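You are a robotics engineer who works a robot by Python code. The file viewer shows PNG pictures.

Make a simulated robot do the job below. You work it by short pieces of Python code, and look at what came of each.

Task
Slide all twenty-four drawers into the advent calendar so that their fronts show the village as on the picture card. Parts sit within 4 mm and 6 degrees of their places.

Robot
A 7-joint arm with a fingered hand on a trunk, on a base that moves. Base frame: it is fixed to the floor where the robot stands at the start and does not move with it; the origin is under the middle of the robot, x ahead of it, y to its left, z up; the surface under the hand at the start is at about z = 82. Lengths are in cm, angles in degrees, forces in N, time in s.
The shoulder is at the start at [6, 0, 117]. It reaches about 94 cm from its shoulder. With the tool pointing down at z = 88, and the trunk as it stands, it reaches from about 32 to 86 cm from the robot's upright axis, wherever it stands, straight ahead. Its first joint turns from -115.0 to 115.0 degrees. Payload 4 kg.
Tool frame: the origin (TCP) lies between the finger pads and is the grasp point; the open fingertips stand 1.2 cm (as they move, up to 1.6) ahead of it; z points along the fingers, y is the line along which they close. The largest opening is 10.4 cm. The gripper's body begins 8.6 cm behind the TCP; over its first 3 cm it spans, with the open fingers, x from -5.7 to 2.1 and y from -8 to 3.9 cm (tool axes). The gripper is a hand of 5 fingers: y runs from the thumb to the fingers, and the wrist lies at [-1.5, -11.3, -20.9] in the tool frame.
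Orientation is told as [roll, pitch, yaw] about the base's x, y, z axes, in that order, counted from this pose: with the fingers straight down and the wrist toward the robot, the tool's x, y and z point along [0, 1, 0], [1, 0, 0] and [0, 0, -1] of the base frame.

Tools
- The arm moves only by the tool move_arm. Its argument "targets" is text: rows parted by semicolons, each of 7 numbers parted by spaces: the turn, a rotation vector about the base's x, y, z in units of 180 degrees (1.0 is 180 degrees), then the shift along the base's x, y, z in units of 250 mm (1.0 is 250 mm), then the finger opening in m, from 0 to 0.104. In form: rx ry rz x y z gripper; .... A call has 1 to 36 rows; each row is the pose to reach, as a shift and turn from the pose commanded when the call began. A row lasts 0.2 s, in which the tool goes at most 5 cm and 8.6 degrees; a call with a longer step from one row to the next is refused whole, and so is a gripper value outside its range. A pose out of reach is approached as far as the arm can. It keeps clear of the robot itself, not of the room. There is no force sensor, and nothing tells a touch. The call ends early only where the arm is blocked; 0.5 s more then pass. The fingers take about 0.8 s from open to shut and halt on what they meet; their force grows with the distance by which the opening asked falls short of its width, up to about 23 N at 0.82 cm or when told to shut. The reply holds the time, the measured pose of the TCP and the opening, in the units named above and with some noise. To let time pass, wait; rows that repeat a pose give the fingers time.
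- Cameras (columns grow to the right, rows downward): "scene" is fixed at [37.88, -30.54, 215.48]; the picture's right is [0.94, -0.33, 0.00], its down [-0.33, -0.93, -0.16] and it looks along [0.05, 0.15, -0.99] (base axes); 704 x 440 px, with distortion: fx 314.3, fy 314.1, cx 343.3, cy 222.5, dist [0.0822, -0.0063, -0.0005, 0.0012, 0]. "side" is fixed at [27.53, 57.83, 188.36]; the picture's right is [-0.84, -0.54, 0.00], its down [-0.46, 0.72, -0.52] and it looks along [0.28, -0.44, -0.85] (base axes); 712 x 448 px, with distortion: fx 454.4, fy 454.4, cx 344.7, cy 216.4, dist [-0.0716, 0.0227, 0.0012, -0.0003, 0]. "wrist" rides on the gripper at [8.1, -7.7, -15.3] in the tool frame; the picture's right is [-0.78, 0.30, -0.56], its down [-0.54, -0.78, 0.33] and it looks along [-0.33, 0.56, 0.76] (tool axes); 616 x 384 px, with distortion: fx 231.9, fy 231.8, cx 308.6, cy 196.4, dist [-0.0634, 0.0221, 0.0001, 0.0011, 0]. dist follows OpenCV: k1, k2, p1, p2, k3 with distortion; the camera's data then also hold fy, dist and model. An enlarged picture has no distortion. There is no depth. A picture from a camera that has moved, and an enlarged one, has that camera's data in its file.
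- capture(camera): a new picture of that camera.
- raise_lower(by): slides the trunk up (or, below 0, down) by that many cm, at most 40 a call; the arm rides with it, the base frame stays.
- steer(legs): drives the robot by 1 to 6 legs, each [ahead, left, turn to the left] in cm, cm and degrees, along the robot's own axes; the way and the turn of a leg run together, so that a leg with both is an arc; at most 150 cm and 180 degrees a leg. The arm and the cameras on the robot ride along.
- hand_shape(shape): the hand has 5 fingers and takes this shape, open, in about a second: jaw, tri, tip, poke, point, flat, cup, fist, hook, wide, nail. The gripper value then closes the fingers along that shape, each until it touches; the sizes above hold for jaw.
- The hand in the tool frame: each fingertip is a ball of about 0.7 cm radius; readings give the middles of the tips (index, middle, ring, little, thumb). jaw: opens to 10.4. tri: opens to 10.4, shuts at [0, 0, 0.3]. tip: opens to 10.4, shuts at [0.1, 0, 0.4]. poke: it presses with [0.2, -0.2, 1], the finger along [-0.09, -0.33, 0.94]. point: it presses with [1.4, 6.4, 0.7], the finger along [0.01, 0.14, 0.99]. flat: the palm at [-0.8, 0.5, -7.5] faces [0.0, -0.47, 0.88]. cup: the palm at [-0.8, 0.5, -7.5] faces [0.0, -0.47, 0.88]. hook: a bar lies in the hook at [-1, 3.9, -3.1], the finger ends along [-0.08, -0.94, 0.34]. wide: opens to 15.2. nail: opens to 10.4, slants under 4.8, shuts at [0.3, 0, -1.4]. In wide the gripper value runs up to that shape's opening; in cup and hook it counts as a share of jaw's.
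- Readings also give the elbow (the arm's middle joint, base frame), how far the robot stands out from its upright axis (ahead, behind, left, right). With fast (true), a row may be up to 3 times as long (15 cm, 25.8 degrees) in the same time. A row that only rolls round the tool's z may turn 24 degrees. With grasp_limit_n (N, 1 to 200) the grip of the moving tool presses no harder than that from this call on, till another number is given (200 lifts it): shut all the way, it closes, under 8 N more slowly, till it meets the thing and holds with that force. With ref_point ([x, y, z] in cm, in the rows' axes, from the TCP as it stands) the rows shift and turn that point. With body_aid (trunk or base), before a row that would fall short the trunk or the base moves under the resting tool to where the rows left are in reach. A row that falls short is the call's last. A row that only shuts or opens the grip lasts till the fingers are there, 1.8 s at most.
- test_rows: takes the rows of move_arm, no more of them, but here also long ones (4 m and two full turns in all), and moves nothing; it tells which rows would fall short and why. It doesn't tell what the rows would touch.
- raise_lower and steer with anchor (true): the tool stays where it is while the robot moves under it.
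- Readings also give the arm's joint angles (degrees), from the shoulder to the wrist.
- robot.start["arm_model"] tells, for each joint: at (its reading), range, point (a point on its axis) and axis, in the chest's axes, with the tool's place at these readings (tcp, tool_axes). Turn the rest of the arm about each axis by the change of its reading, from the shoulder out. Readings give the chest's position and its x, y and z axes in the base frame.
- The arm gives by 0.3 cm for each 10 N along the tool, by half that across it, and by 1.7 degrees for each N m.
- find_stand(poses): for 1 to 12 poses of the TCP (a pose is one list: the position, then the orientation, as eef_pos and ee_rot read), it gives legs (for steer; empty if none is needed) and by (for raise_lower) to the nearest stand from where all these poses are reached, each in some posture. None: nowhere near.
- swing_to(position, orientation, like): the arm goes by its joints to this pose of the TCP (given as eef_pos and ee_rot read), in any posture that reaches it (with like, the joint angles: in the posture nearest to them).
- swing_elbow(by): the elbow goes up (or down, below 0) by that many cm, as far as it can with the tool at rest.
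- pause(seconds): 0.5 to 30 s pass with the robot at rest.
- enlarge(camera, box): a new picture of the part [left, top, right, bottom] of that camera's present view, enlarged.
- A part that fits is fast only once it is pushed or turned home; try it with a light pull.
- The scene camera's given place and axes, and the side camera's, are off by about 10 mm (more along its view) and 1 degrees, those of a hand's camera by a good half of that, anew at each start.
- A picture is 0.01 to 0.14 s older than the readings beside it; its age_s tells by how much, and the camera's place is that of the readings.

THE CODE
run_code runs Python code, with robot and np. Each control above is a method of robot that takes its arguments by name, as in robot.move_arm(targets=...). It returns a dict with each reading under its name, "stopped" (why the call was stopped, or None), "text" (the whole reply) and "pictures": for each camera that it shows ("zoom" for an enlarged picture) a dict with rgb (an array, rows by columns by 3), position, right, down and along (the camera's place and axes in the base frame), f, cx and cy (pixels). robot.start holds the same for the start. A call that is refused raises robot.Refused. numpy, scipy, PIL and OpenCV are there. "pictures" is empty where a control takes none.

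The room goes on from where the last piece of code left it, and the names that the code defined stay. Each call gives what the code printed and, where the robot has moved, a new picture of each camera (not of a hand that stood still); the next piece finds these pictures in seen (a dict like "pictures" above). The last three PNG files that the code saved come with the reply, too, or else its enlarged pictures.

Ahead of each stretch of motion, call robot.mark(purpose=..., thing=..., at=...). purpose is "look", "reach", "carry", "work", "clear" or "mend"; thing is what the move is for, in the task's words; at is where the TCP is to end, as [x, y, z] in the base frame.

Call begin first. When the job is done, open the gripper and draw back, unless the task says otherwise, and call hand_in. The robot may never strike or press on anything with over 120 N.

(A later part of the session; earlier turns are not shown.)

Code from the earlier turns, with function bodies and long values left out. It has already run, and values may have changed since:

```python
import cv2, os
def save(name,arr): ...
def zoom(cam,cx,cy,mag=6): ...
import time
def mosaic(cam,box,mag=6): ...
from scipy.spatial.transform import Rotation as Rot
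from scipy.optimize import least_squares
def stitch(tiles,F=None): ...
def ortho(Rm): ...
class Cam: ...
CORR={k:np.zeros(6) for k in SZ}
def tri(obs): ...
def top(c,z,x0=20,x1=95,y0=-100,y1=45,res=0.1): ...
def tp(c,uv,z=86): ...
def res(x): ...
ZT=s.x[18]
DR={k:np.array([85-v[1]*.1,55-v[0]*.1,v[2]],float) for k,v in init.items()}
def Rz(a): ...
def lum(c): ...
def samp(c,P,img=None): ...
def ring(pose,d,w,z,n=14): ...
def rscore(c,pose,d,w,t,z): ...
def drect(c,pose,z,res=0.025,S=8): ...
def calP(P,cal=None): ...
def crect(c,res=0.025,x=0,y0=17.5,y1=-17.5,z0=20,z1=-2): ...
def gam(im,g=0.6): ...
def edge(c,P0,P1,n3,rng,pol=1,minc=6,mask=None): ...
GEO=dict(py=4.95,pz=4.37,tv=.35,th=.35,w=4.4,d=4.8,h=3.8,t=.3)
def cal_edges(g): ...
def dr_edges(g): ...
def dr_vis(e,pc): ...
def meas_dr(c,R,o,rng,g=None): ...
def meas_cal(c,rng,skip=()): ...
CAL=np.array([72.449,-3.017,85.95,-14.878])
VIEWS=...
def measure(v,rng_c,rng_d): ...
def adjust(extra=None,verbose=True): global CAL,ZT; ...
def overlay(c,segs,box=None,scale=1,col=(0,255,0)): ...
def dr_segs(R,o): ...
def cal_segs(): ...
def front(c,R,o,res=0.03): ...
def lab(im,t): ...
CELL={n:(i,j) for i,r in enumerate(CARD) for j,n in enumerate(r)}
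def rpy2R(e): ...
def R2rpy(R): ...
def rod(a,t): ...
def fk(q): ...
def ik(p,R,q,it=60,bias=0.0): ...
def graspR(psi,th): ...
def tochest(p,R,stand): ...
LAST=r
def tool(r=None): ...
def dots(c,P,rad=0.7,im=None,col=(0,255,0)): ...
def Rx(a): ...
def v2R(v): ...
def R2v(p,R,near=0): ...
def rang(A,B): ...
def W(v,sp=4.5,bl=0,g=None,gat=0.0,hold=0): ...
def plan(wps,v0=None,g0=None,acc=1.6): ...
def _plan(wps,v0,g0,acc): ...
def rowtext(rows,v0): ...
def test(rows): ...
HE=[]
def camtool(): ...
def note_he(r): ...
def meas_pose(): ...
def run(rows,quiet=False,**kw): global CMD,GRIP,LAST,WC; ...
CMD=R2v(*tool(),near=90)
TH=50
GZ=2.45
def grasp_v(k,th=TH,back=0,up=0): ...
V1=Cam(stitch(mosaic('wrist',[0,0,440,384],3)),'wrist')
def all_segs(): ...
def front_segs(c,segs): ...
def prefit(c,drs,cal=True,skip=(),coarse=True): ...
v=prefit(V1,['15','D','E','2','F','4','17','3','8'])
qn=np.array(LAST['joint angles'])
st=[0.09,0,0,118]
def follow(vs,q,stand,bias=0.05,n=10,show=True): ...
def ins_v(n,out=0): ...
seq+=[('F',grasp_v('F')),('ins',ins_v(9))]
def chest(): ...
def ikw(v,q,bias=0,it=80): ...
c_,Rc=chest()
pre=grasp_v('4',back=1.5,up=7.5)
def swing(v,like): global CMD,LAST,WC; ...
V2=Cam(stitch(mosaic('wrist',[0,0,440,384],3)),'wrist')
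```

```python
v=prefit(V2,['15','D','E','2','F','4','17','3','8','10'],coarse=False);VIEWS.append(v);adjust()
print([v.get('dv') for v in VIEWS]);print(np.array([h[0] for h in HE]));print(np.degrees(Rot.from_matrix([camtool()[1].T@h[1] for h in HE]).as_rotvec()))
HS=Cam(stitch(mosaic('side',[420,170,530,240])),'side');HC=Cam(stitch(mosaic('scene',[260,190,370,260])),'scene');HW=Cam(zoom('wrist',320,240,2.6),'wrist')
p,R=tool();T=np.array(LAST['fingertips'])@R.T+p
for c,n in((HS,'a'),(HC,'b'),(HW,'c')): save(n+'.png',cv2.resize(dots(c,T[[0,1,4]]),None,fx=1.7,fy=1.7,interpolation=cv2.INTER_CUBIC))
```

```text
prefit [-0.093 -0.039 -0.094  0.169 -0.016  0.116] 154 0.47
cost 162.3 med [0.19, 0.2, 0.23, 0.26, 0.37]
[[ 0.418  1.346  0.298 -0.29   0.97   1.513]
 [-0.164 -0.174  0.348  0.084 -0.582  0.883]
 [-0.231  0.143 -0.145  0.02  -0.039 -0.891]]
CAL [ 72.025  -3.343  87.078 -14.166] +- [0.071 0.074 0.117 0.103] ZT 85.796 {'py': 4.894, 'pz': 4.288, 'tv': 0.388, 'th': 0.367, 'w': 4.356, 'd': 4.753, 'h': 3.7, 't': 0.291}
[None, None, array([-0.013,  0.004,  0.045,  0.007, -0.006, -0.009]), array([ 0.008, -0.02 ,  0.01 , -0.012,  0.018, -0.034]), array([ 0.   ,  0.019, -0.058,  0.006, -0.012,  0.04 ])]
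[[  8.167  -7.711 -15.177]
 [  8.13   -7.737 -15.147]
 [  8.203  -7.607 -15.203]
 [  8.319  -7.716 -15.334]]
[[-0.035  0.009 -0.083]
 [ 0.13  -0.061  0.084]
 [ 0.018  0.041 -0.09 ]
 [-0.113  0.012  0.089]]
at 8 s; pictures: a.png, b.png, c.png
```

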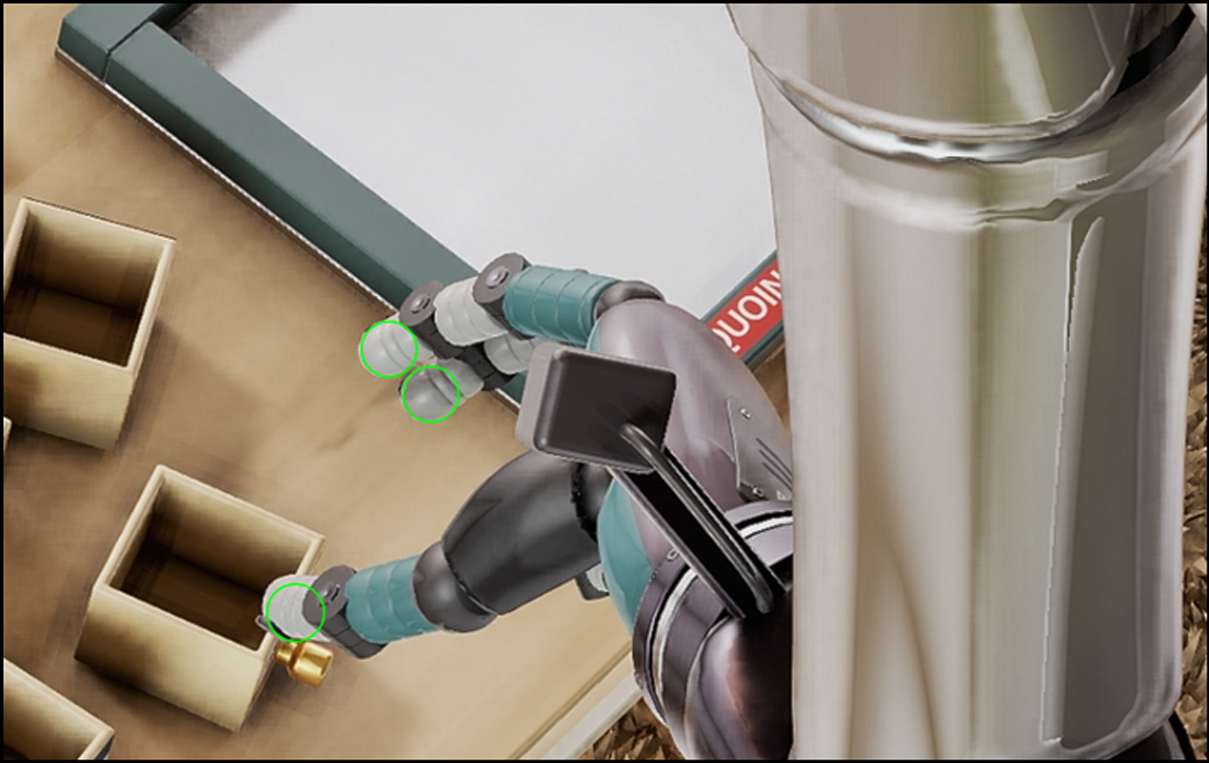

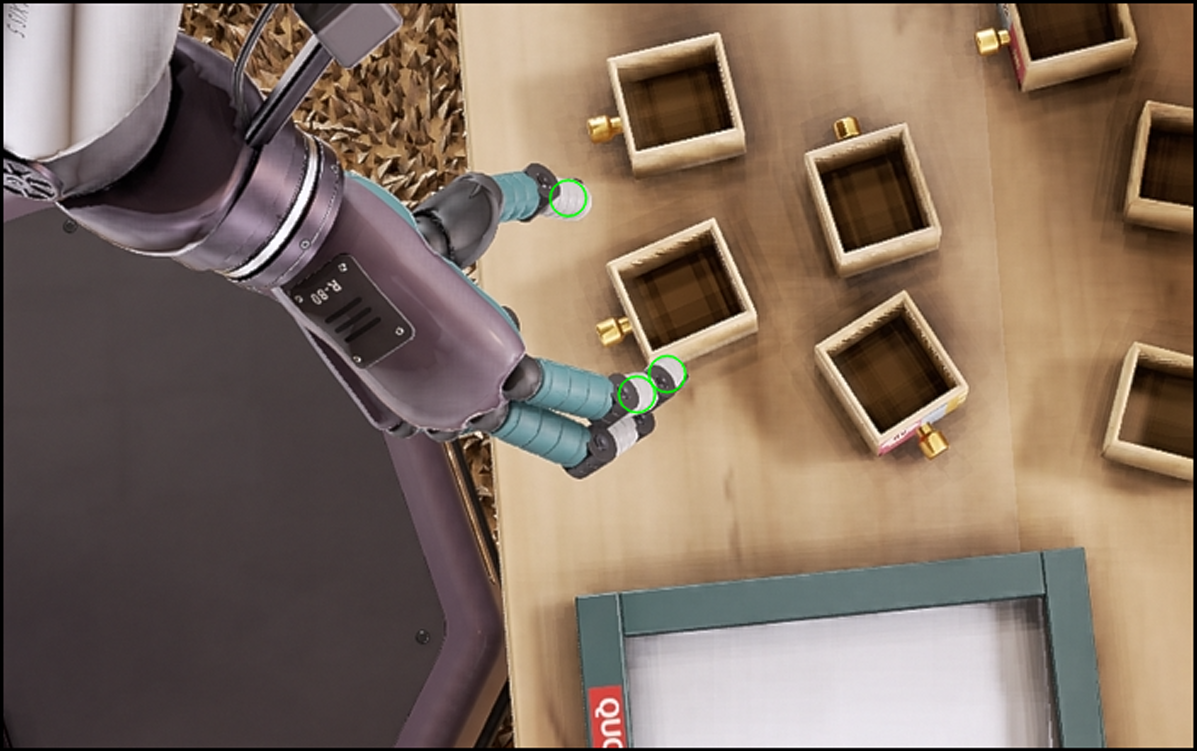

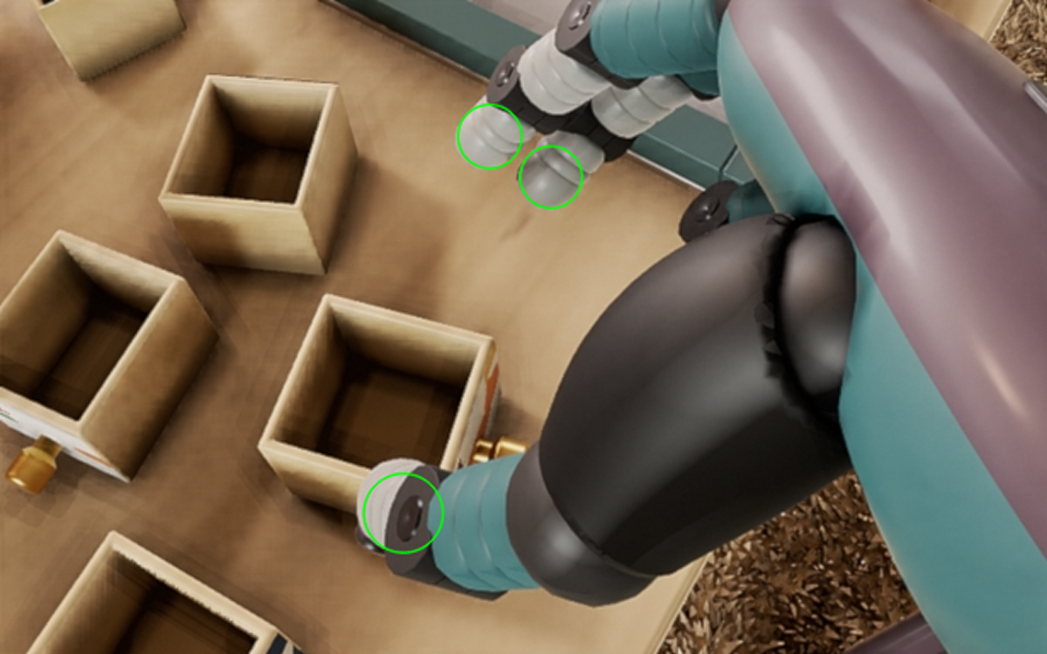

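```python
g4=grasp_v('4');print(g4)
robot.mark(purpose='reach',thing='drawer 4',at=list(map(float,g4[:3])))
rows=plan([W(grasp_v('4',back=.6,up=3),sp=2.5,bl=1.5,g=5.8),W(g4,sp=1.3)])
run(rows+[(g4,0.0)],grasp_limit_n=10);print(LAST['text'])
HW=Cam(zoom('wrist',300,240,3.5),'wrist');HS=Cam(zoom('side',445,225,6),'side');HC=Cam(zoom('scene',320,218,6),'scene')
sg=dr_segs(Rz(DR['4'][2]),np.r_[DR['4'][:2],ZT])
for c,n in((HS,'a'),(HC,'b'),(HW,'c')): save(n+'.png',overlay(c,sg,scale=1.6))
```

```text
[39.059 -6.434 84.546  3.876 50.     0.   ]
t 11.3 rows 6 pose [39.01 -6.41 84.67  4.1  50.1   0.3 ] err [-0.05  0.02  0.12  0.22  0.1   0.3 ] grip 3.77 q [ -8  67   2 137  46 -69  74]
t: 11.3
eef_pos: [39.01, -6.41, 84.67]
ee_rot: [39.9, 0.3, -85.9]
gripper_width: 3.77
shape: tri
fingertips: [[0.9, 2.64, 0.39], [-0.97, 2.64, 0.45], [-2.48, -0.73, -5.98], [-3.6, -0.8, -6.58], [0.01, -2.79, 0.26]]
joint angles: [-8.5, 67.0, 2.5, 137.1, 45.6, -69.4, 74.1]
elbow: [37.87, 4.81, 130.86]
joints allow a turn about the tool's z of: [220.0, -90.0]
trunk travel left (down, up): [-75.0, 24.0]
robot x, y, heading: [0.09, -0.03, 0.1]
stands out: [45.4, 27.6, 27.6, 27.6]
chest position: [0.13, 0.02, 117.96]
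chest axes: [[1.0, 0.0, -0.0014], [0.0, 1.0, -0.0008], [0.0014, 0.0008, 1.0]]
at 11 s; pictures: scene, wrist, side, a.png, b.png, c.png
```

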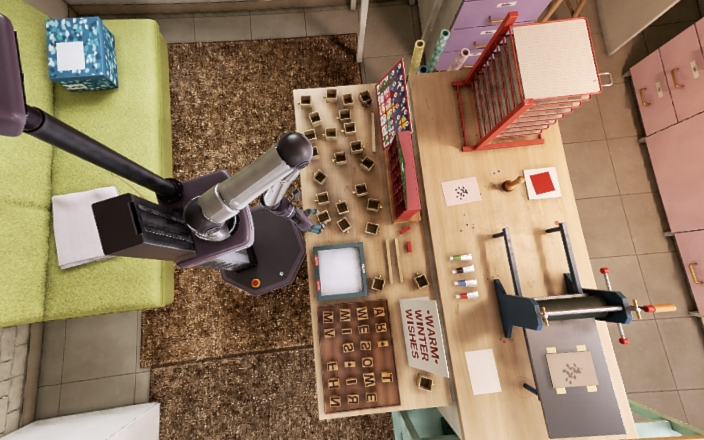

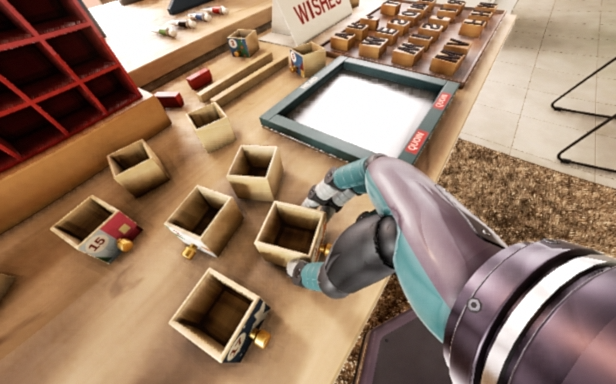

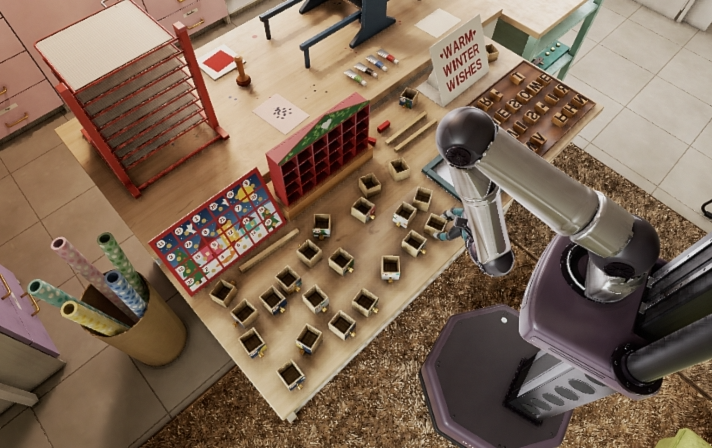

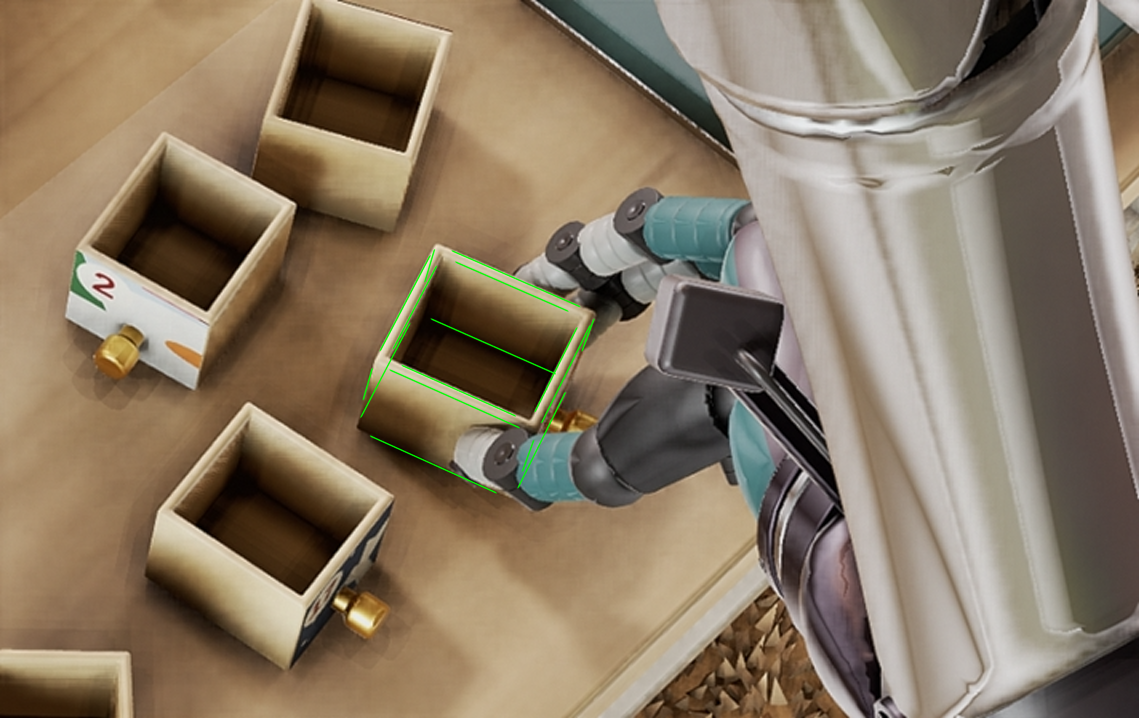

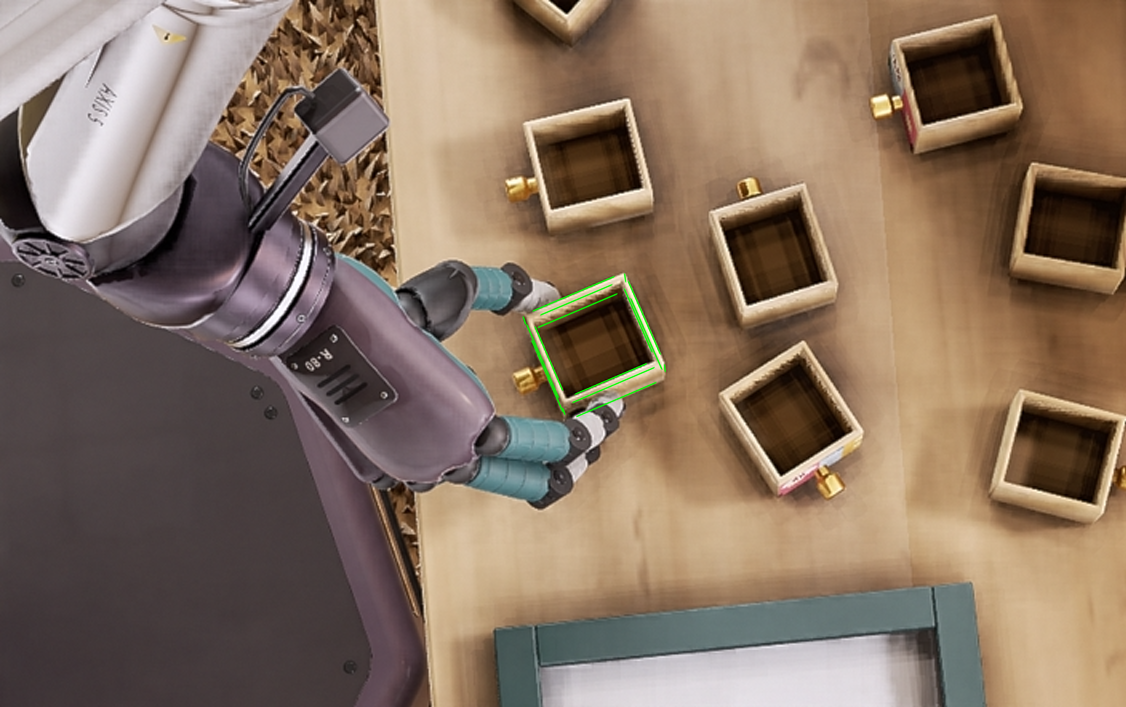

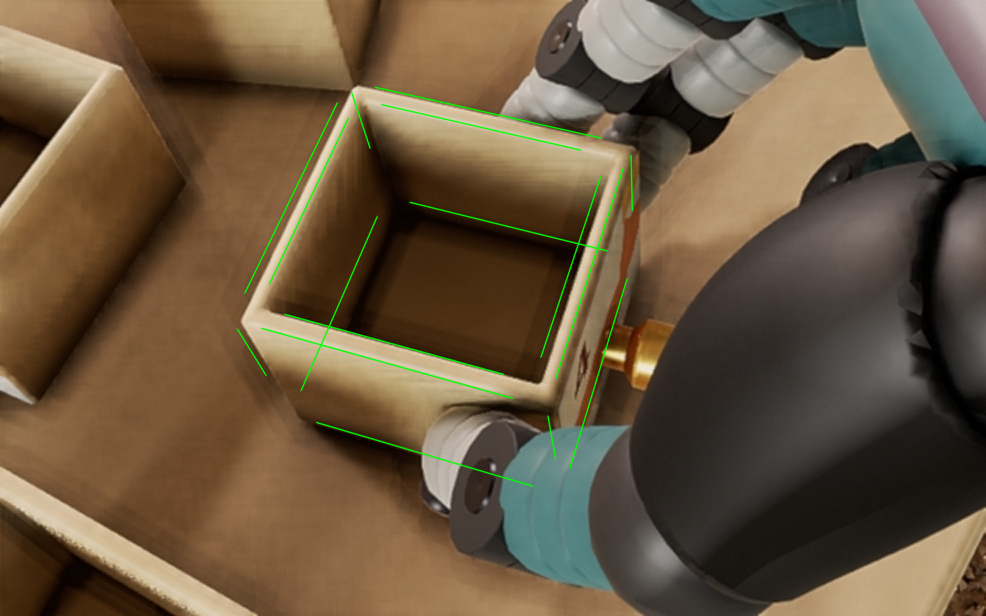

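```python
V3=Cam(stitch(mosaic('wrist',[0,0,440,384],3)),'wrist')
v=prefit(V3,['15','D','E','2','F','17','3','8'],coarse=False);VIEWS.append(v);adjust()
print([v.get('dv') for v in VIEWS][2:])
def zoom_at(cam,P,mag=6):
    base=Cam(robot.capture(camera=cam)['pictures'][cam],cam) if cam=='wrist' else Cam(robot.start['pictures'][cam],cam)
    uv=base.proj(np.asarray(P));return Cam(zoom(cam,uv[0],uv[1],mag),cam)
def hand_spheres(g=4.0):
    "rough hand model in the tool frame: (centre, radius)"
    a=g/2+.75;S=[]
    def chain(*pts):
        for (p,r),(q,s_) in zip(pts[:-1],pts[1:]):
            n=max(2,int(np.linalg.norm(np.subtract(p,q))/.7)+1)
            for t in np.linspace(0,1,n): S.append((np.array(p)*(1-t)+np.array(q)*t,r+(s_-r)*t))
    chain(((0,-a,.27),.8),((.1,-a-.5,-1.3),.9),((.2,-a*.7-1.3,-3.8),1.15),((.2,-a*.3-1.8,-6),1.5),((0,-1.8,-8.5),1.6))
    for x in(.9,-.9): chain(((x,a,.4),.72),((x,a+.8,-.9),.8),((x,a*.8+1.7,-2.9),.88),((x,2.6,-6.8),1.))
    chain(((-2.5,-.75,-5.8),.7),((-2.6,.2,-4.0),.78),((-2.7,2.2,-3.0),.85),((-2.8,2.6,-7),1.))
    chain(((-3.6,-.8,-6.5),.65),((-3.9,.1,-4.9),.72),((-4.2,1.8,-4.2),.8),((-4.6,2,-7.6),1.))
    for x in(.5,-1.5,-3.6): chain(((x,2,-7.8),1.7),((x*.6-.6,-1.2,-10.5),2.2),((x*.3-1,-3.5,-12.5),2.8))
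    chain(((-1.5,-5.5,-13.5),3.4),((-1.5,-8,-16.7),3.9),((-1.5,-11.3,-20.9),4.3))
    chain(((8.7,-8.8,-16.8),2.6),((8.7,-8.8,-16.8),2.6));chain(((8,-9,-17),1.),((2,-9,-18),1.))
    return np.array([s[0] for s in S]),np.array([s[1] for s in S])
def occluded(c,P,mar=0.1):
    "is P hidden from c by the hand?"
    C,r=hand_spheres(max(LAST['gripper_width'],0));p,R=tool();C=C@R.T+p;pc=c.pose()[1]
    keep=np.linalg.norm(C-pc,axis=1)>r+3.5;C=C[keep];r=r[keep]
    d=pc-P;L=np.linalg.norm(d);d=d/L;t=(C-P)@d;dist=np.linalg.norm(C-P-t[:,None]*d,axis=1)
    return bool(((t>.3)&(t<L)&(dist<r+mar)).any())
def fit_drawer(cams,R,o,ranges=(.35,.2,.1,.07),prior=(3,3,3,.5,.5,.5),hide=None,show=False):
    de=dr_edges(GEO);R0,o0=R,o;x=np.zeros(6)
    def pose(x): return Rot.from_rotvec(np.radians(x[:3])).as_matrix()@R0,o0+x[3:]
    for rng in ranges:
        R,o=pose(x);M=[]
        for c in cams:
            ms=[m for m in meas_dr(c,R,o,rng) if not any(occluded(c,R@(de[m[0]][0]*(1-t)+de[m[0]][1]*t)+o) for t in(.15,.5,.85))]
            if hide: ms=[m for m in ms if not hide(c,R@(de[m[0]][0]+de[m[0]][1])/2+o)]
            M.append(ms)
        def f(x,split=False):
            R,o=pose(x);r=[]
            for c,ms in zip(cams,M):
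                if not ms: r.append(np.zeros(0));continue
                P=np.array([(de[m[0]][0]+de[m[0]][1])/2 for m in ms])@R.T+o
                r.append(((c.proj(P)-np.array([m[1] for m in ms]))*np.array([m[2] for m in ms])).sum(1)/np.hypot(.45,np.array([m[5] for m in ms])*.012))
            return r if split else np.concatenate(r+[x/np.array(prior)])
        s=least_squares(f,x,loss='cauchy',f_scale=1.2);x=s.x
    sd=np.sqrt(np.diag(np.linalg.inv(s.jac.T@s.jac)))
    info=' '.join('%s:%d/%.2f'%(c.name,len(e),np.median(abs(e)) if len(e) else 0) for c,e in zip(cams,f(x,True)))+' sd %s'%sd.round(2)
    if show:
        for c,ms,e in zip(cams,M,f(x,True)): print(c.name,[(de[m[0]][4],round(float(a),1)) for m,a in zip(ms,e)])
    return pose(x)+(info,)
def eul(R): return Rot.from_matrix(R).as_euler('xyz',degrees=True)
R0,o0=Rz(DR['4'][2]),np.r_[DR['4'][:2],ZT]
HW=zoom_at('wrist',o0-[0,0,1.5],3.6);HS=zoom_at('side',o0);HC=zoom_at('scene',o0)
for cams in([HW],[HS,HC],[HW,HS,HC]):
    R,o,info=fit_drawer(cams,R0,o0,show=len(cams)==3);print(eul(R0.T@R),(o-o0)@R0,info)
C,r=hand_spheres(LAST['gripper_width']);p,R_=tool()
for c,n in((HS,'a'),(HC,'b'),(HW,'c')):
    im=overlay(c,dr_segs(R,o))
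    for cc,rr in zip(C@R_.T+p,r):
        if c is not HW or np.linalg.norm(cc-c.p0)>11: im=dots(c,[cc],rr,im,(255,255,0))
    save(n+'.png',im)
```

```text
prefit [-0.07   0.099 -0.042 -0.129 -0.112 -0.036] 119 0.43
cost 198.1 med [0.2, 0.2, 0.23, 0.32, 0.41, 0.45]
[[ 0.416  1.357  0.315 -0.309  0.982  1.509]
 [-0.161 -0.173  0.366  0.049 -0.509  0.874]
 [-0.257  0.175 -0.14  -0.04  -0.012 -0.828]]
CAL [ 72.062  -3.341  86.948 -14.184] +- [0.06  0.068 0.107 0.091] ZT 85.659 {'py': 4.898, 'pz': 4.29, 'tv': 0.391, 'th': 0.379, 'w': 4.362, 'd': 4.759, 'h': 3.705, 't': 0.293}
[array([-0.   , -0.014,  0.053,  0.008, -0.007, -0.013]), array([ 0.011, -0.036,  0.008, -0.013,  0.02 , -0.034]), array([ 0.001,  0.034, -0.07 ,  0.051,  0.02 ,  0.037]), array([-0.018,  0.021,  0.006, -0.046, -0.033,  0.006])]
[ 0.199  0.469 -0.007] [-0.062 -0.005  0.014] wrist:13/0.29 sd [0.27 0.55 0.37 0.01 0.02 0.04]
[-0.054 -0.362  0.107] [-0.006 -0.035  0.002] side:9/0.18 scene:6/0.16 sd [0.49 1.24 0.53 0.01 0.01 0.03]
wrist [('back_o', -0.3), ('back_o', 0.4), ('front_o', 1.0), ('front_i', 4.2), ('front_o', 1.6), ('front_i', 3.3), ('left_i', 0.3), ('left_i', 0.3), ('right_o', 1.6), ('right_o', 0.7), ('v11', -0.3), ('v-1-1', -1.0)]
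side [('back_o', -1.1), ('back_o', -0.3), ('front_i', 0.7), ('front_i', 0.2), ('left_i', -1.3), ('left_b', 0.6), ('left_i', -0.9), ('right_o', 0.3), ('right_o', -0.8), ('v11', 0.1)]
scene [('back_o', -0.8), ('back_o', -0.2), ('front_i', 0.4), ('front_i', -0.1), ('left_o', -0.9), ('left_o', 0.3), ('right_i', 0.6), ('right_i', -0.2)]
[-0.394  2.    -0.538] [-0.006 -0.031 -0.024] wrist:12/0.87 side:10/0.63 scene:8/0.36 sd [0.45 0.74 0.39 0.01 0.01 0.03]
at 11 s; pictures: a.png, b.png, c.png
```

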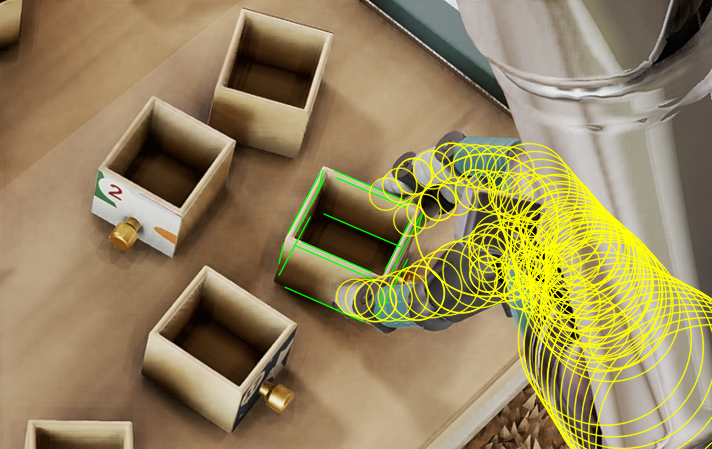

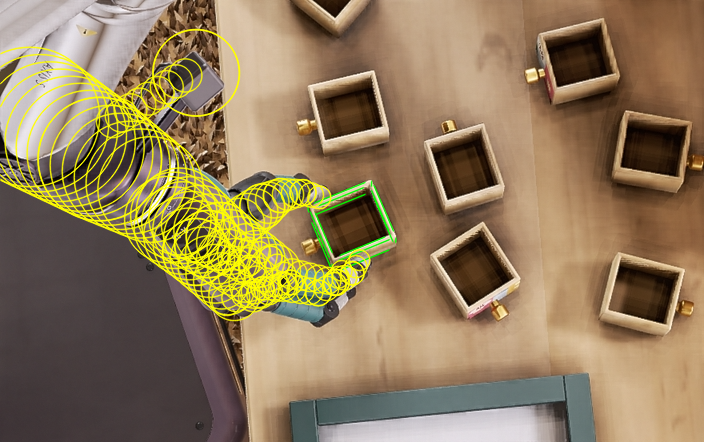

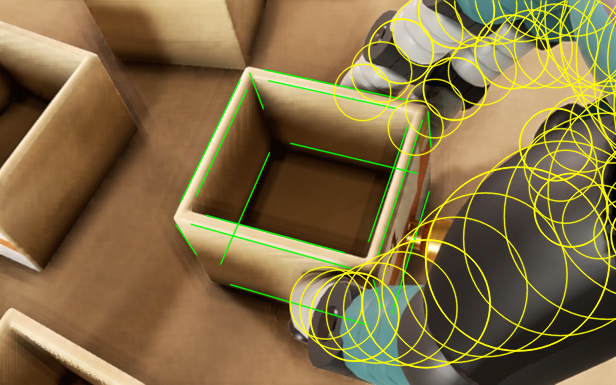

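```python
def hand_spheres(g=4.0):
    a=g/2+.78;S=[]
    def chain(*pts):
        for (p,r),(q,s_) in zip(pts[:-1],pts[1:]):
            n=max(2,int(np.linalg.norm(np.subtract(p,q))/.7)+1)
            for t in np.linspace(0,1,n): S.append((np.array(p)*(1-t)+np.array(q)*t,r+(s_-r)*t))
    chain(((0,-a,.27),.8),((.1,-a-.6,-1.0),.9),((.2,-a*.7-1.8,-3.6),1.15),((.2,-a*.3-2.2,-6),1.5),((0,-1.8,-8.5),1.6))
    chain(((.9,a,.4),.72),((.9,a*.9+1.4,-.7),.8),((.9,a*.7+2.5,-2.6),.88),((.8,3.,-6.6),1.))
    chain(((-.9,a,.4),.72),((-.9,a*.9+1.7,-.6),.8),((-1,a*.7+3.1,-2.5),.88),((-1.1,3.2,-6.6),1.))
    chain(((-2.5,-.75,-5.8),.7),((-2.6,.2,-4.0),.78),((-2.7,2.2,-3.0),.85),((-2.8,2.8,-7),1.))
    chain(((-3.6,-.8,-6.5),.65),((-3.9,.1,-4.9),.72),((-4.2,1.8,-4.2),.8),((-4.6,2,-7.6),1.))
    for x in(.5,-1.5,-3.6): chain(((x,2,-7.8),1.7),((x*.6-.6,-1.2,-10.5),2.2),((x*.3-1,-3.5,-12.5),2.8))
    chain(((-1.5,-5.5,-13.5),3.4),((-1.5,-8,-16.7),3.9),((-1.5,-11.3,-20.9),4.3))
    chain(((8.7,-8.8,-16.8),2.6),((8.7,-8.8,-16.8),2.6));chain(((8,-9,-17),1.),((2,-9,-18),1.))
    return np.array([s[0] for s in S]),np.array([s[1] for s in S])
def cell_pose(n,depth,dz=0):
    "drawer frame when its back is depth inside the cell"
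    i,j=CELL[n];gap=(GEO['pz']-GEO['th']-GEO['h'])/2
    return Rz(CAL[3]),calP([depth-GEO['d']/2,(2.5-j)*GEO['py'],GEO['th']+(3-i)*GEO['pz']+gap+GEO['h']+dz])
def tool_for(Rd,od,TD,near=0):
    Rt=Rd@TD[0].T;return R2v(od-Rt@TD[1],Rt,near)
def in_hand(R,o):
    p,Rt=tool();return Rt.T@R,Rt.T@(o-p)
R,o,info=fit_drawer([HW],R0,o0);TD=in_hand(R0,o);TD4_table=(HW,R,o);print(TD[1])
PRE=-0.7
vp=tool_for(*cell_pose(4,PRE),TD);vb=tool_for(*cell_pose(4,-4,.6),TD);print(vp)
up=CMD.copy();up[2]+=6.3
rows=plan([W(up,sp=2.5,bl=2.0),W(vb,bl=3),W(vp,sp=2)]);print(len(rows),test(rows))
robot.mark(purpose='carry',thing='drawer 4',at=list(map(float,tool_for(*cell_pose(4,1.9),TD)[:3])))
run(rows)
Rd,od=tool()[1]@TD[0],tool()[1]@TD[1]+tool()[0]
V4=Cam(stitch(mosaic('wrist',[0,0,400,384],3)),'wrist')
HW=zoom_at('wrist',od-[0,0,1.5],3.6);HS=zoom_at('side',od);HC=zoom_at('scene',od)
for c,n in((HS,'a'),(HC,'b'),(V4,'c')): save(n+'.png',overlay(c,dr_segs(Rd,od)+front_segs(c,cal_segs()),scale=1.3))
```

```text
[1.761 0.034 0.19 ]
[ 68.257   0.181  90.151 -13.94   50.1     0.3  ]
12 every row is in reach
fingertips at the last pose, as now bent (base frame): [[68.6, -2.6, 90.4], [67.2, -2.2, 89.2], [62.8, 2.2, 93.1], [61.7, 2.6, 92.9], [69.1, 2.9, 89.9]]
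t 14.8 rows 12 pose [ 68.36   0.34  90.17 -14.    50.2    0.3 ] err [ 0.1   0.16  0.02 -0.06  0.1  -0.  ] grip 3.77 q [-10  64   9  79 101 -60   9]
at 15 s; pictures: scene, wrist, side, a.png, b.png, c.png
```

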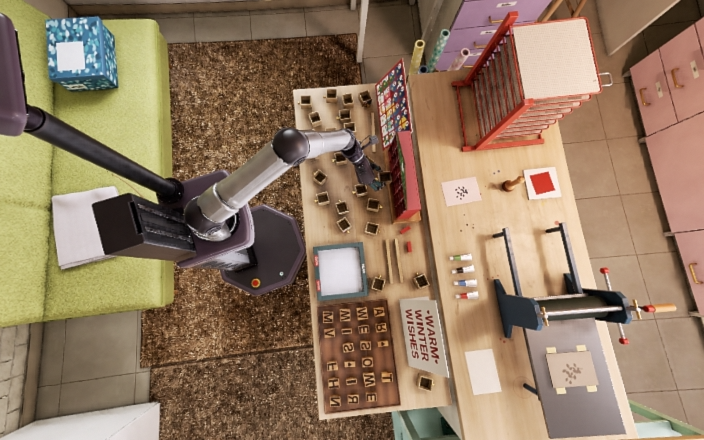

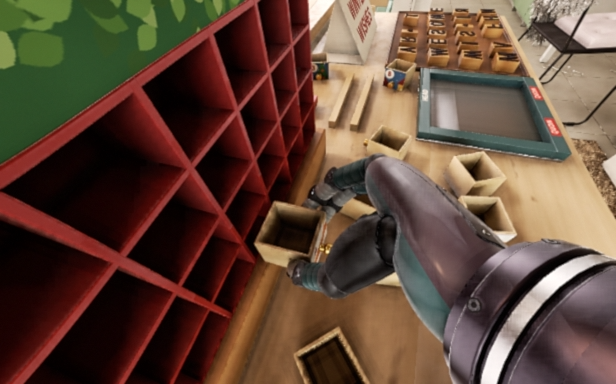

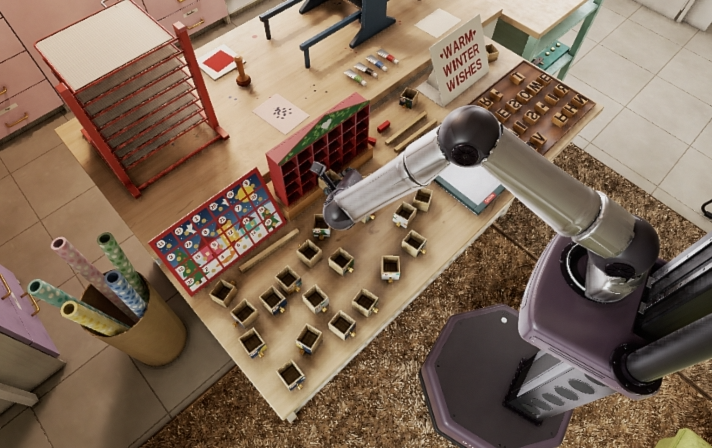

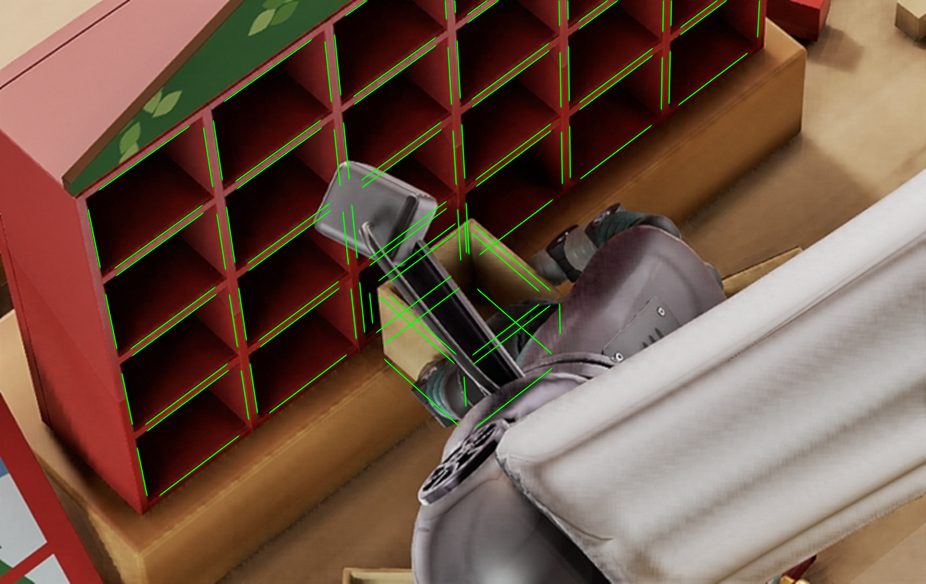

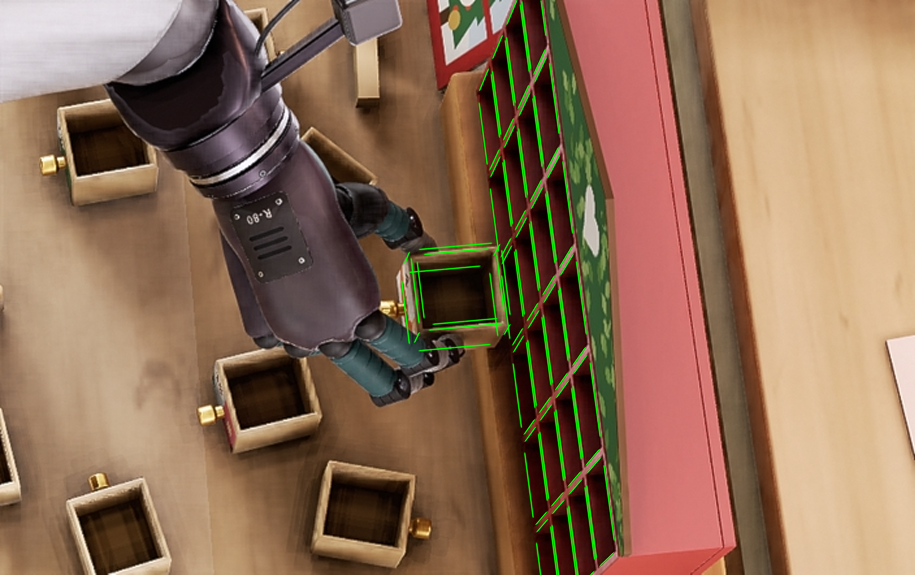

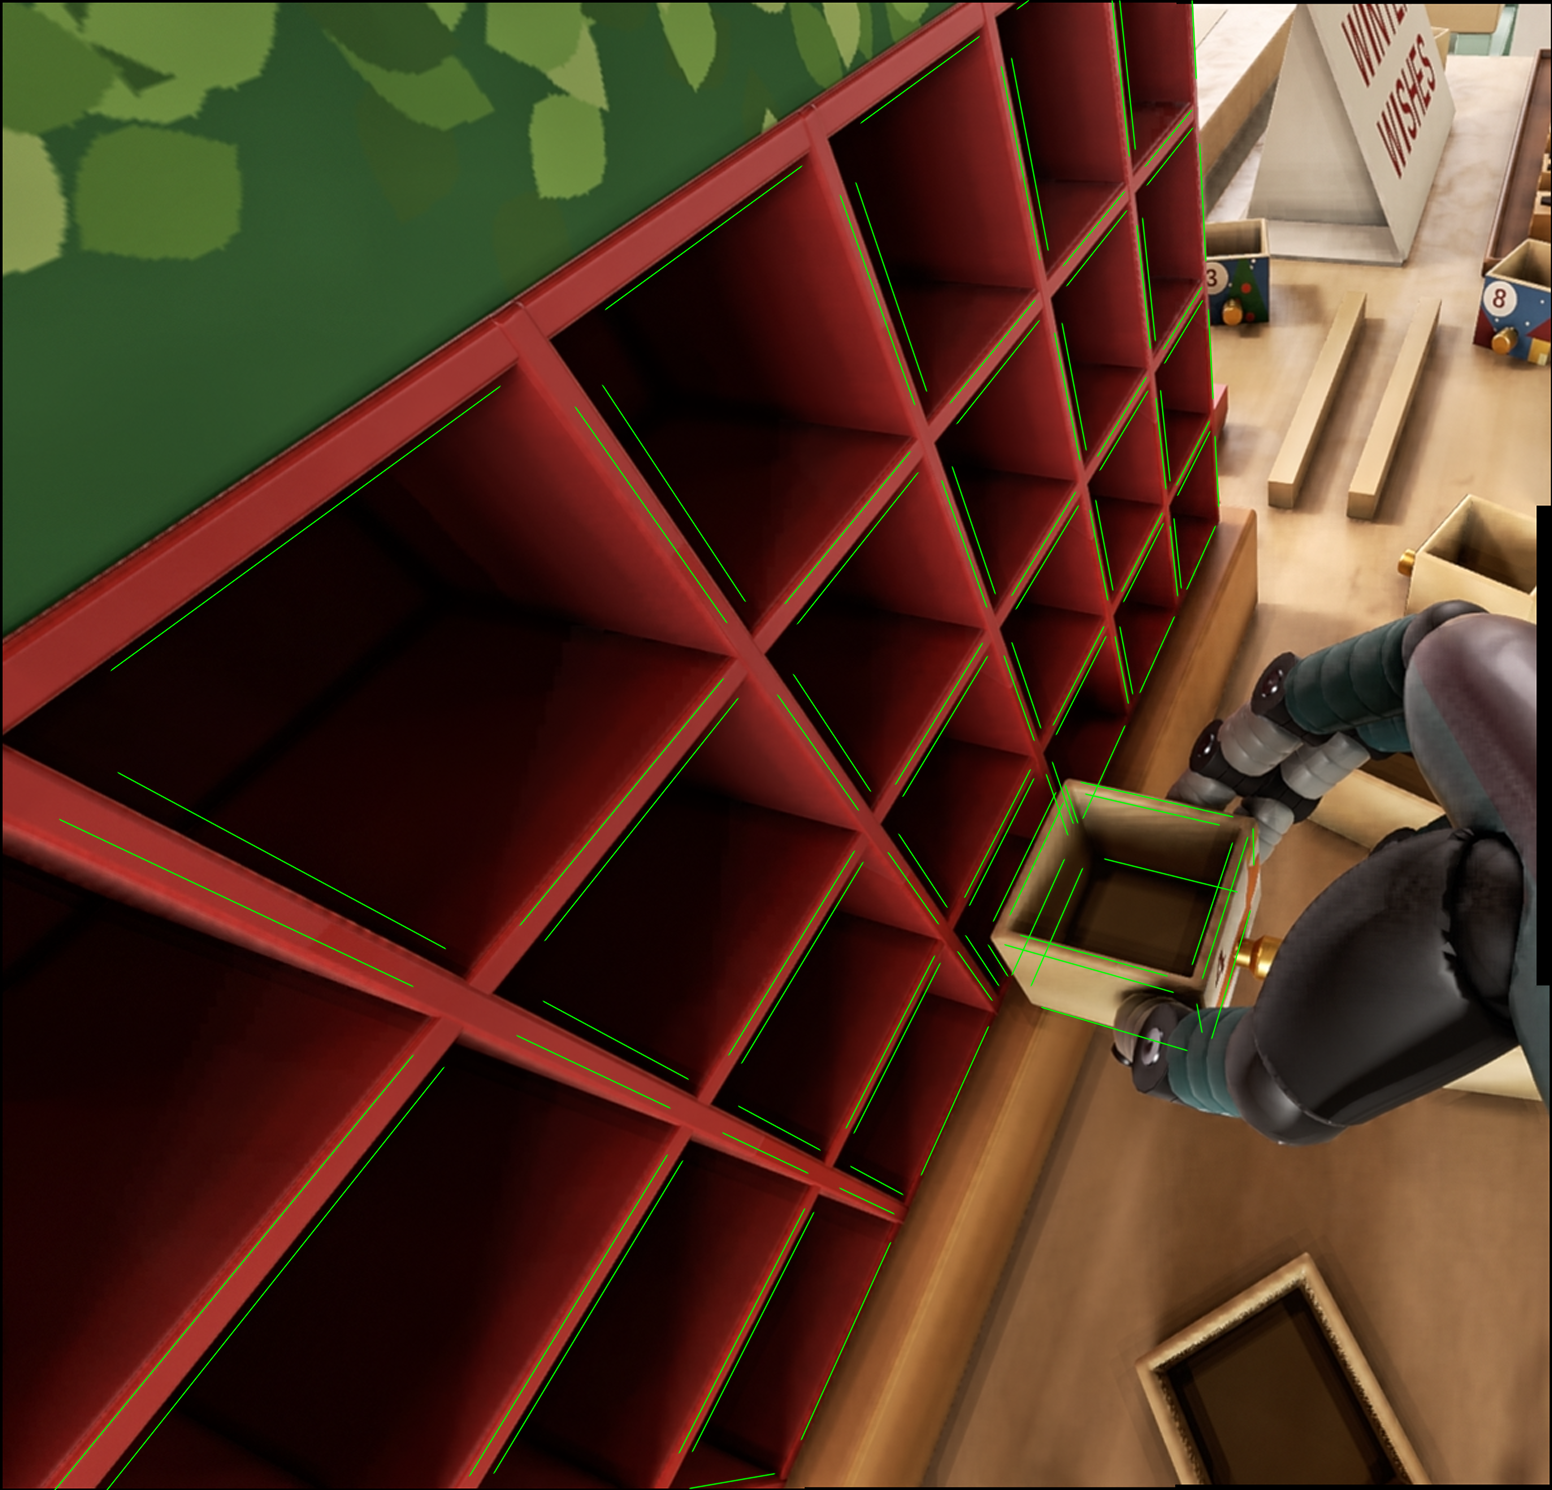

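```python
GEO.update(rc=.07,rd=.06,ins=.03,bw=0.,bs=0.,bc=0.);GK=list(GEO)
def cal_E(g):
    P0=[];P1=[];N2=[];TG=[]
    for e in cal_edges(g): P0.append(e[0]);P1.append(e[1]);N2.append(e[2]);TG.append(e[3])
    n=len(P0);return dict(P0=np.array(P0,float),P1=np.array(P1,float),N1=np.tile([-1.,0,0],(n,1)),N2=np.array(N2,float),tag=TG,r=g['rc'])
def dr_E(g):
    E=dr_edges(g);N1=[];N2=[]
    for P0,P1,n3,pol,tag,n,kind in E:
        if kind=='outer':N1.append([0,0,1]);N2.append(n)
        elif kind=='inner':N1.append([0,0,1]);N2.append(-n)
        elif kind=='bottom':N1.append(n);N2.append([0,0,-1])
        else:N1.append([n[0],0,0]);N2.append([0,n[1],0])
    return dict(P0=np.array([e[0] for e in E]),P1=np.array([e[1] for e in E]),N1=np.array(N1,float),N2=np.array(N2,float),tag=[e[4] for e in E],kind=[e[6] for e in E],r=g['rd'])
def sil(E,ek,pc,ins=0):
    "silhouette points (object frame) of rounded edges ek seen from pc; also outward dir and is-silhouette flag"
    M=(E['P0'][ek]+E['P1'][ek])/2;n1=E['N1'][ek];n2=E['N2'][ek];t=np.cross(n1,n2);v=pc-M
    m=np.cross(t,v);m/=np.linalg.norm(m,axis=1)[:,None];m*=np.sign((m*(n1+n2)).sum(1))[:,None]
    iss=(v*n1).sum(1)*(v*n2).sum(1)<0
    S=M+E['r']*(m-n1-n2);S2=M-n2*ins-n1*E['r']*.15
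    return np.where(iss[:,None],S,S2),np.where(iss[:,None],m,n2),iss
def meas_obj(c,E,R,o,rng,ok=None,cal=False,hidden=None):
    pc=(c.pose()[1]-o)@R;ek=np.arange(len(E['P0']));S,m,iss=sil(E,ek,pc,GEO['ins']);out=[]
    v=pc-S;v/=np.linalg.norm(v,axis=1)[:,None];a=(v*E['N1']).sum(1);b=(v*E['N2']).sum(1)
    for k in ek:
        if ok is not None and not ok(k): continue
        h=(E['P1'][k]-E['P0'][k])/2
        if cal:
            if a[k]<.08: continue
            pol=1;rr=rng*(min(1,a[k]*1.5) if iss[k] else 1)
        else:
            kind=E['kind'][k]
            if not iss[k] or min(abs(a[k]),abs(b[k]))<(.03 if kind in('outer','inner') else .1): continue
            if kind in('outer','inner','bottom') and a[k]<0: continue
            pol=1 if kind=='inner' else 0;rr=rng
        if hidden and any(hidden(c,R@(S[k]+h*t)+o) for t in(-.75,0,.75)): continue
        r=edge(c,R@(S[k]-h)+o,R@(S[k]+h)+o,R@m[k],rr,pol,minc=5 if cal else 7)
        if r: out.append((k,r[0],r[1],r[4],r[2],iss[k]))
    if not out: return None
    return dict(ek=np.array([x[0] for x in out]),uv=np.array([x[1] for x in out]),n=np.array([x[2] for x in out]),sc=np.array([x[3] for x in out]),con=np.array([x[4] for x in out]),iss=np.array([x[5] for x in out]))
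BK={'wrist':'bw','side':'bs','scene':'bc'}
def resid(c,M,E,R,o,corr=None,g=None):
    g=g or GEO;pc=(c.pose(corr)[1]-o)@R;S,m,iss=sil(E,M['ek'],pc,g['ins'])
    e=((c.proj(S@R.T+o,corr)-M['uv'])*M['n']).sum(1)+g[BK.get(c.name,'bw')]
    return e/np.hypot(.4,M['sc']*np.where(M['iss'],.007,.03))
def measure(v,rc,rd):
    c=v['c'];CE=cal_E(GEO);DE=dr_E(GEO);name=c.name
    if 'dv' in v: CORR['tmp']=CORR[name]+v['dv'];c.name='tmp'
    try:
        v['mc']=meas_obj(c,CE,Rz(CAL[3]),CAL[:3],rc,lambda k:CE['tag'][k][:2] not in v['skip'],True) if v['cal'] else None
        v['md']={k:meas_obj(c,DE,Rz(DR0[k][2]),np.r_[DR0[k][:2],ZT],rd) for k in v['dr']}
    finally: c.name=name
DR0=DR
SIGV=np.array([.06,.06,.06,.06,.06,.06])
def adjust(verbose=True):
    global CAL,ZT
    dk=list(DR0);wv=[v for v in VIEWS if v['c'].name=='wrist']
    x0=np.r_[CORR['scene'],CORR['side'],CORR['wrist'],CAL,ZT,[GEO[k] for k in GK],np.concatenate([DR0[k] for k in dk]),np.concatenate([v.get('dv',np.zeros(6)) for v in wv])]
    n0=23+len(GK);n1=n0+3*len(dk)
    def f(x,split=False):
        co={'scene':x[0:6],'side':x[6:12],'wrist':x[12:18]};cal=x[18:22];zt=x[22];g=dict(zip(GK,x[23:n0]));D=dict(zip(dk,x[n0:n1].reshape(-1,3)))
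        CE=cal_E(g);DE=dr_E(g);r=[];iw=0;RD={k:rod([0,0,1],np.radians(D[k][2])) for k in dk}
        for v in VIEWS:
            c=v['c'];cc=co[c.name]
            if c.name=='wrist': cc=cc+x[n1+6*iw:n1+6*iw+6];iw+=1
            Rc,pc=c.pose(cc);P=[];Ms=[]
            if v['mc']:
                R=rod([0,0,1],np.radians(cal[3]));P.append(sil(CE,v['mc']['ek'],(pc-cal[:3])@R,g['ins'])[0]@R.T+cal[:3]);Ms.append(v['mc'])
            for k,M in v['md'].items():
                if M: o=np.r_[D[k][:2],zt];P.append(sil(DE,M['ek'],(pc-o)@RD[k])[0]@RD[k].T+o);Ms.append(M)
            cat=lambda k:np.concatenate([M[k] for M in Ms])
            e=((c.proj(np.concatenate(P),cc)-cat('uv'))*cat('n')).sum(1)+g[BK[c.name]]
            r.append(e/np.hypot(.4,cat('sc')*np.where(cat('iss'),.007,.03)))
        if split: return r
        r=[np.sign(e)*np.sqrt(np.log1p(e*e/2)*2) for e in r]
        for n_,s_ in (('scene',1),('side',1),('wrist',0.55)): r.append(co[n_]/(np.array([.6,.6,.6,.5,.5,.9])*s_))
        r.append((x[n1:].reshape(-1,6)/SIGV).ravel()); r.append((x[n0:n1]-x0[n0:n1])*.1)
        r.append([g['bw']/.3,g['bs']/.3,g['bc']/.3,(g['rc']-.07)/.05,(g['rd']-.06)/.05,(g['tv']-g['th'])/.01])
        return np.concatenate(r)
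    s=least_squares(f,x0,x_scale='jac',max_nfev=12)
    x=s.x;CORR['scene'],CORR['side'],CORR['wrist']=x[:18].reshape(3,6).copy();CAL=x[18:22].copy();ZT=x[22]
    GEO.update(zip(GK,map(float,x[23:n0])))
    for i,k in enumerate(dk): DR0[k]=x[n0+3*i:n0+3*i+3].copy()
    for i,v in enumerate(wv): v['dv']=x[n1+6*i:n1+6*i+6].copy()
    cov=np.linalg.pinv(s.jac.T@s.jac);sd=np.sqrt(np.diag(cov))
    print('cost',round(s.cost,1),'med',[(len(e),round(float(np.median(abs(e))),2)) for e in f(x,True)])
    if verbose:
        print(x[:18].reshape(3,6));print('CAL',CAL,'+-',sd[18:22],'ZT',round(ZT,3));print({k:'%.3f+-%.3f'%(GEO[k],sd[23+i]) for i,k in enumerate(GK)})
        print(np.array([v['dv'] for v in wv]))
def fit_cam(c,skip=(),hidden=None,ranges=(.3,.2,.1,.06),sig=(.15,.15,.15,.15,.15,.15)):
    "pose correction of one hand-camera picture from the calendar's edges"
    CE=cal_E(GEO);dv=np.zeros(6);c.name='tmp'
    try:
        for rng in ranges:
            CORR['tmp']=CORR['wrist']+dv
            M=meas_obj(c,CE,Rz(CAL[3]),CAL[:3],rng,lambda k:CE['tag'][k][:2] not in skip and not(CE['tag'][k][0]==3 and CE['tag'][k][2]=='B'),True,hidden)
            f=lambda x:np.r_[resid(c,M,CE,Rz(CAL[3]),CAL[:3],CORR['wrist']+x),x/np.array(sig)]
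            s=least_squares(f,dv,loss='cauchy',f_scale=1.4);dv=s.x
    finally: c.name='wrist'
    sd=np.sqrt(np.diag(np.linalg.inv(s.jac.T@s.jac)))
    return dv,'n %d med %.2f sd %s'%(len(M['ek']),np.median(abs(f(dv)[:-6])),sd.round(2))
t0=time.time()
dv,info=fit_cam(V4,skip=[(3,2)]);print(dv,info)
VIEWS.append(dict(c=V4,dr=['3','8'],cal=True,skip=[(3,2),(3,0),(3,1),(3,3),(3,4),(3,5)],dv=dv))
for rc,rd,vb in((.15,.12,False),(.1,.08,True)):
    for v in VIEWS: measure(v,rc,rd)
    adjust(vb)
print(time.time()-t0)
```

```text
[-0.102 -0.011 -0.011  0.093 -0.106  0.079] n 69 med 0.32 sd [0.04 0.04 0.03 0.01 0.01 0.01]
cost 356.1 med [(370, 0.25), (335, 0.27), (244, 0.29), (124, 0.31), (154, 0.43), (110, 0.37), (74, 0.49)]
cost 288.3 med [(368, 0.24), (338, 0.26), (242, 0.29), (123, 0.29), (146, 0.32), (109, 0.32), (74, 0.5)]
[[ 0.463  1.348  0.267 -0.235  1.106  1.32 ]
 [-0.178 -0.218  0.327  0.065 -0.509  0.642]
 [-0.259  0.115 -0.175 -0.015 -0.016 -0.78 ]]
CAL [ 72.148  -3.32   86.828 -14.135] +- [0.07  0.089 0.158 0.078] ZT 85.622
{'py': '4.911+-0.010', 'pz': '4.306+-0.009', 'tv': '0.428+-0.008', 'th': '0.421+-0.011', 'w': '4.394+-0.011', 'd': '4.791+-0.012', 'h': '3.805+-0.014', 't': '0.310+-0.006', 'rc': '0.095+-0.017', 'rd': '0.108+-0.011', 'ins': '0.024+-0.007', 'bw': '0.133+-0.067', 'bs': '0.081+-0.066', 'bc': '0.080+-0.044'}
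[[ 0.012  0.016  0.051  0.038 -0.025 -0.052]
 [ 0.06  -0.028  0.021 -0.044  0.027 -0.063]
 [ 0.021 -0.006 -0.064  0.056  0.055  0.053]
 [-0.021  0.027 -0.009 -0.063 -0.011 -0.005]
 [-0.08  -0.005 -0.006  0.012 -0.047  0.055]]
128.19077157974243
at 15 s; pictures: none, as the robot has not moved
```

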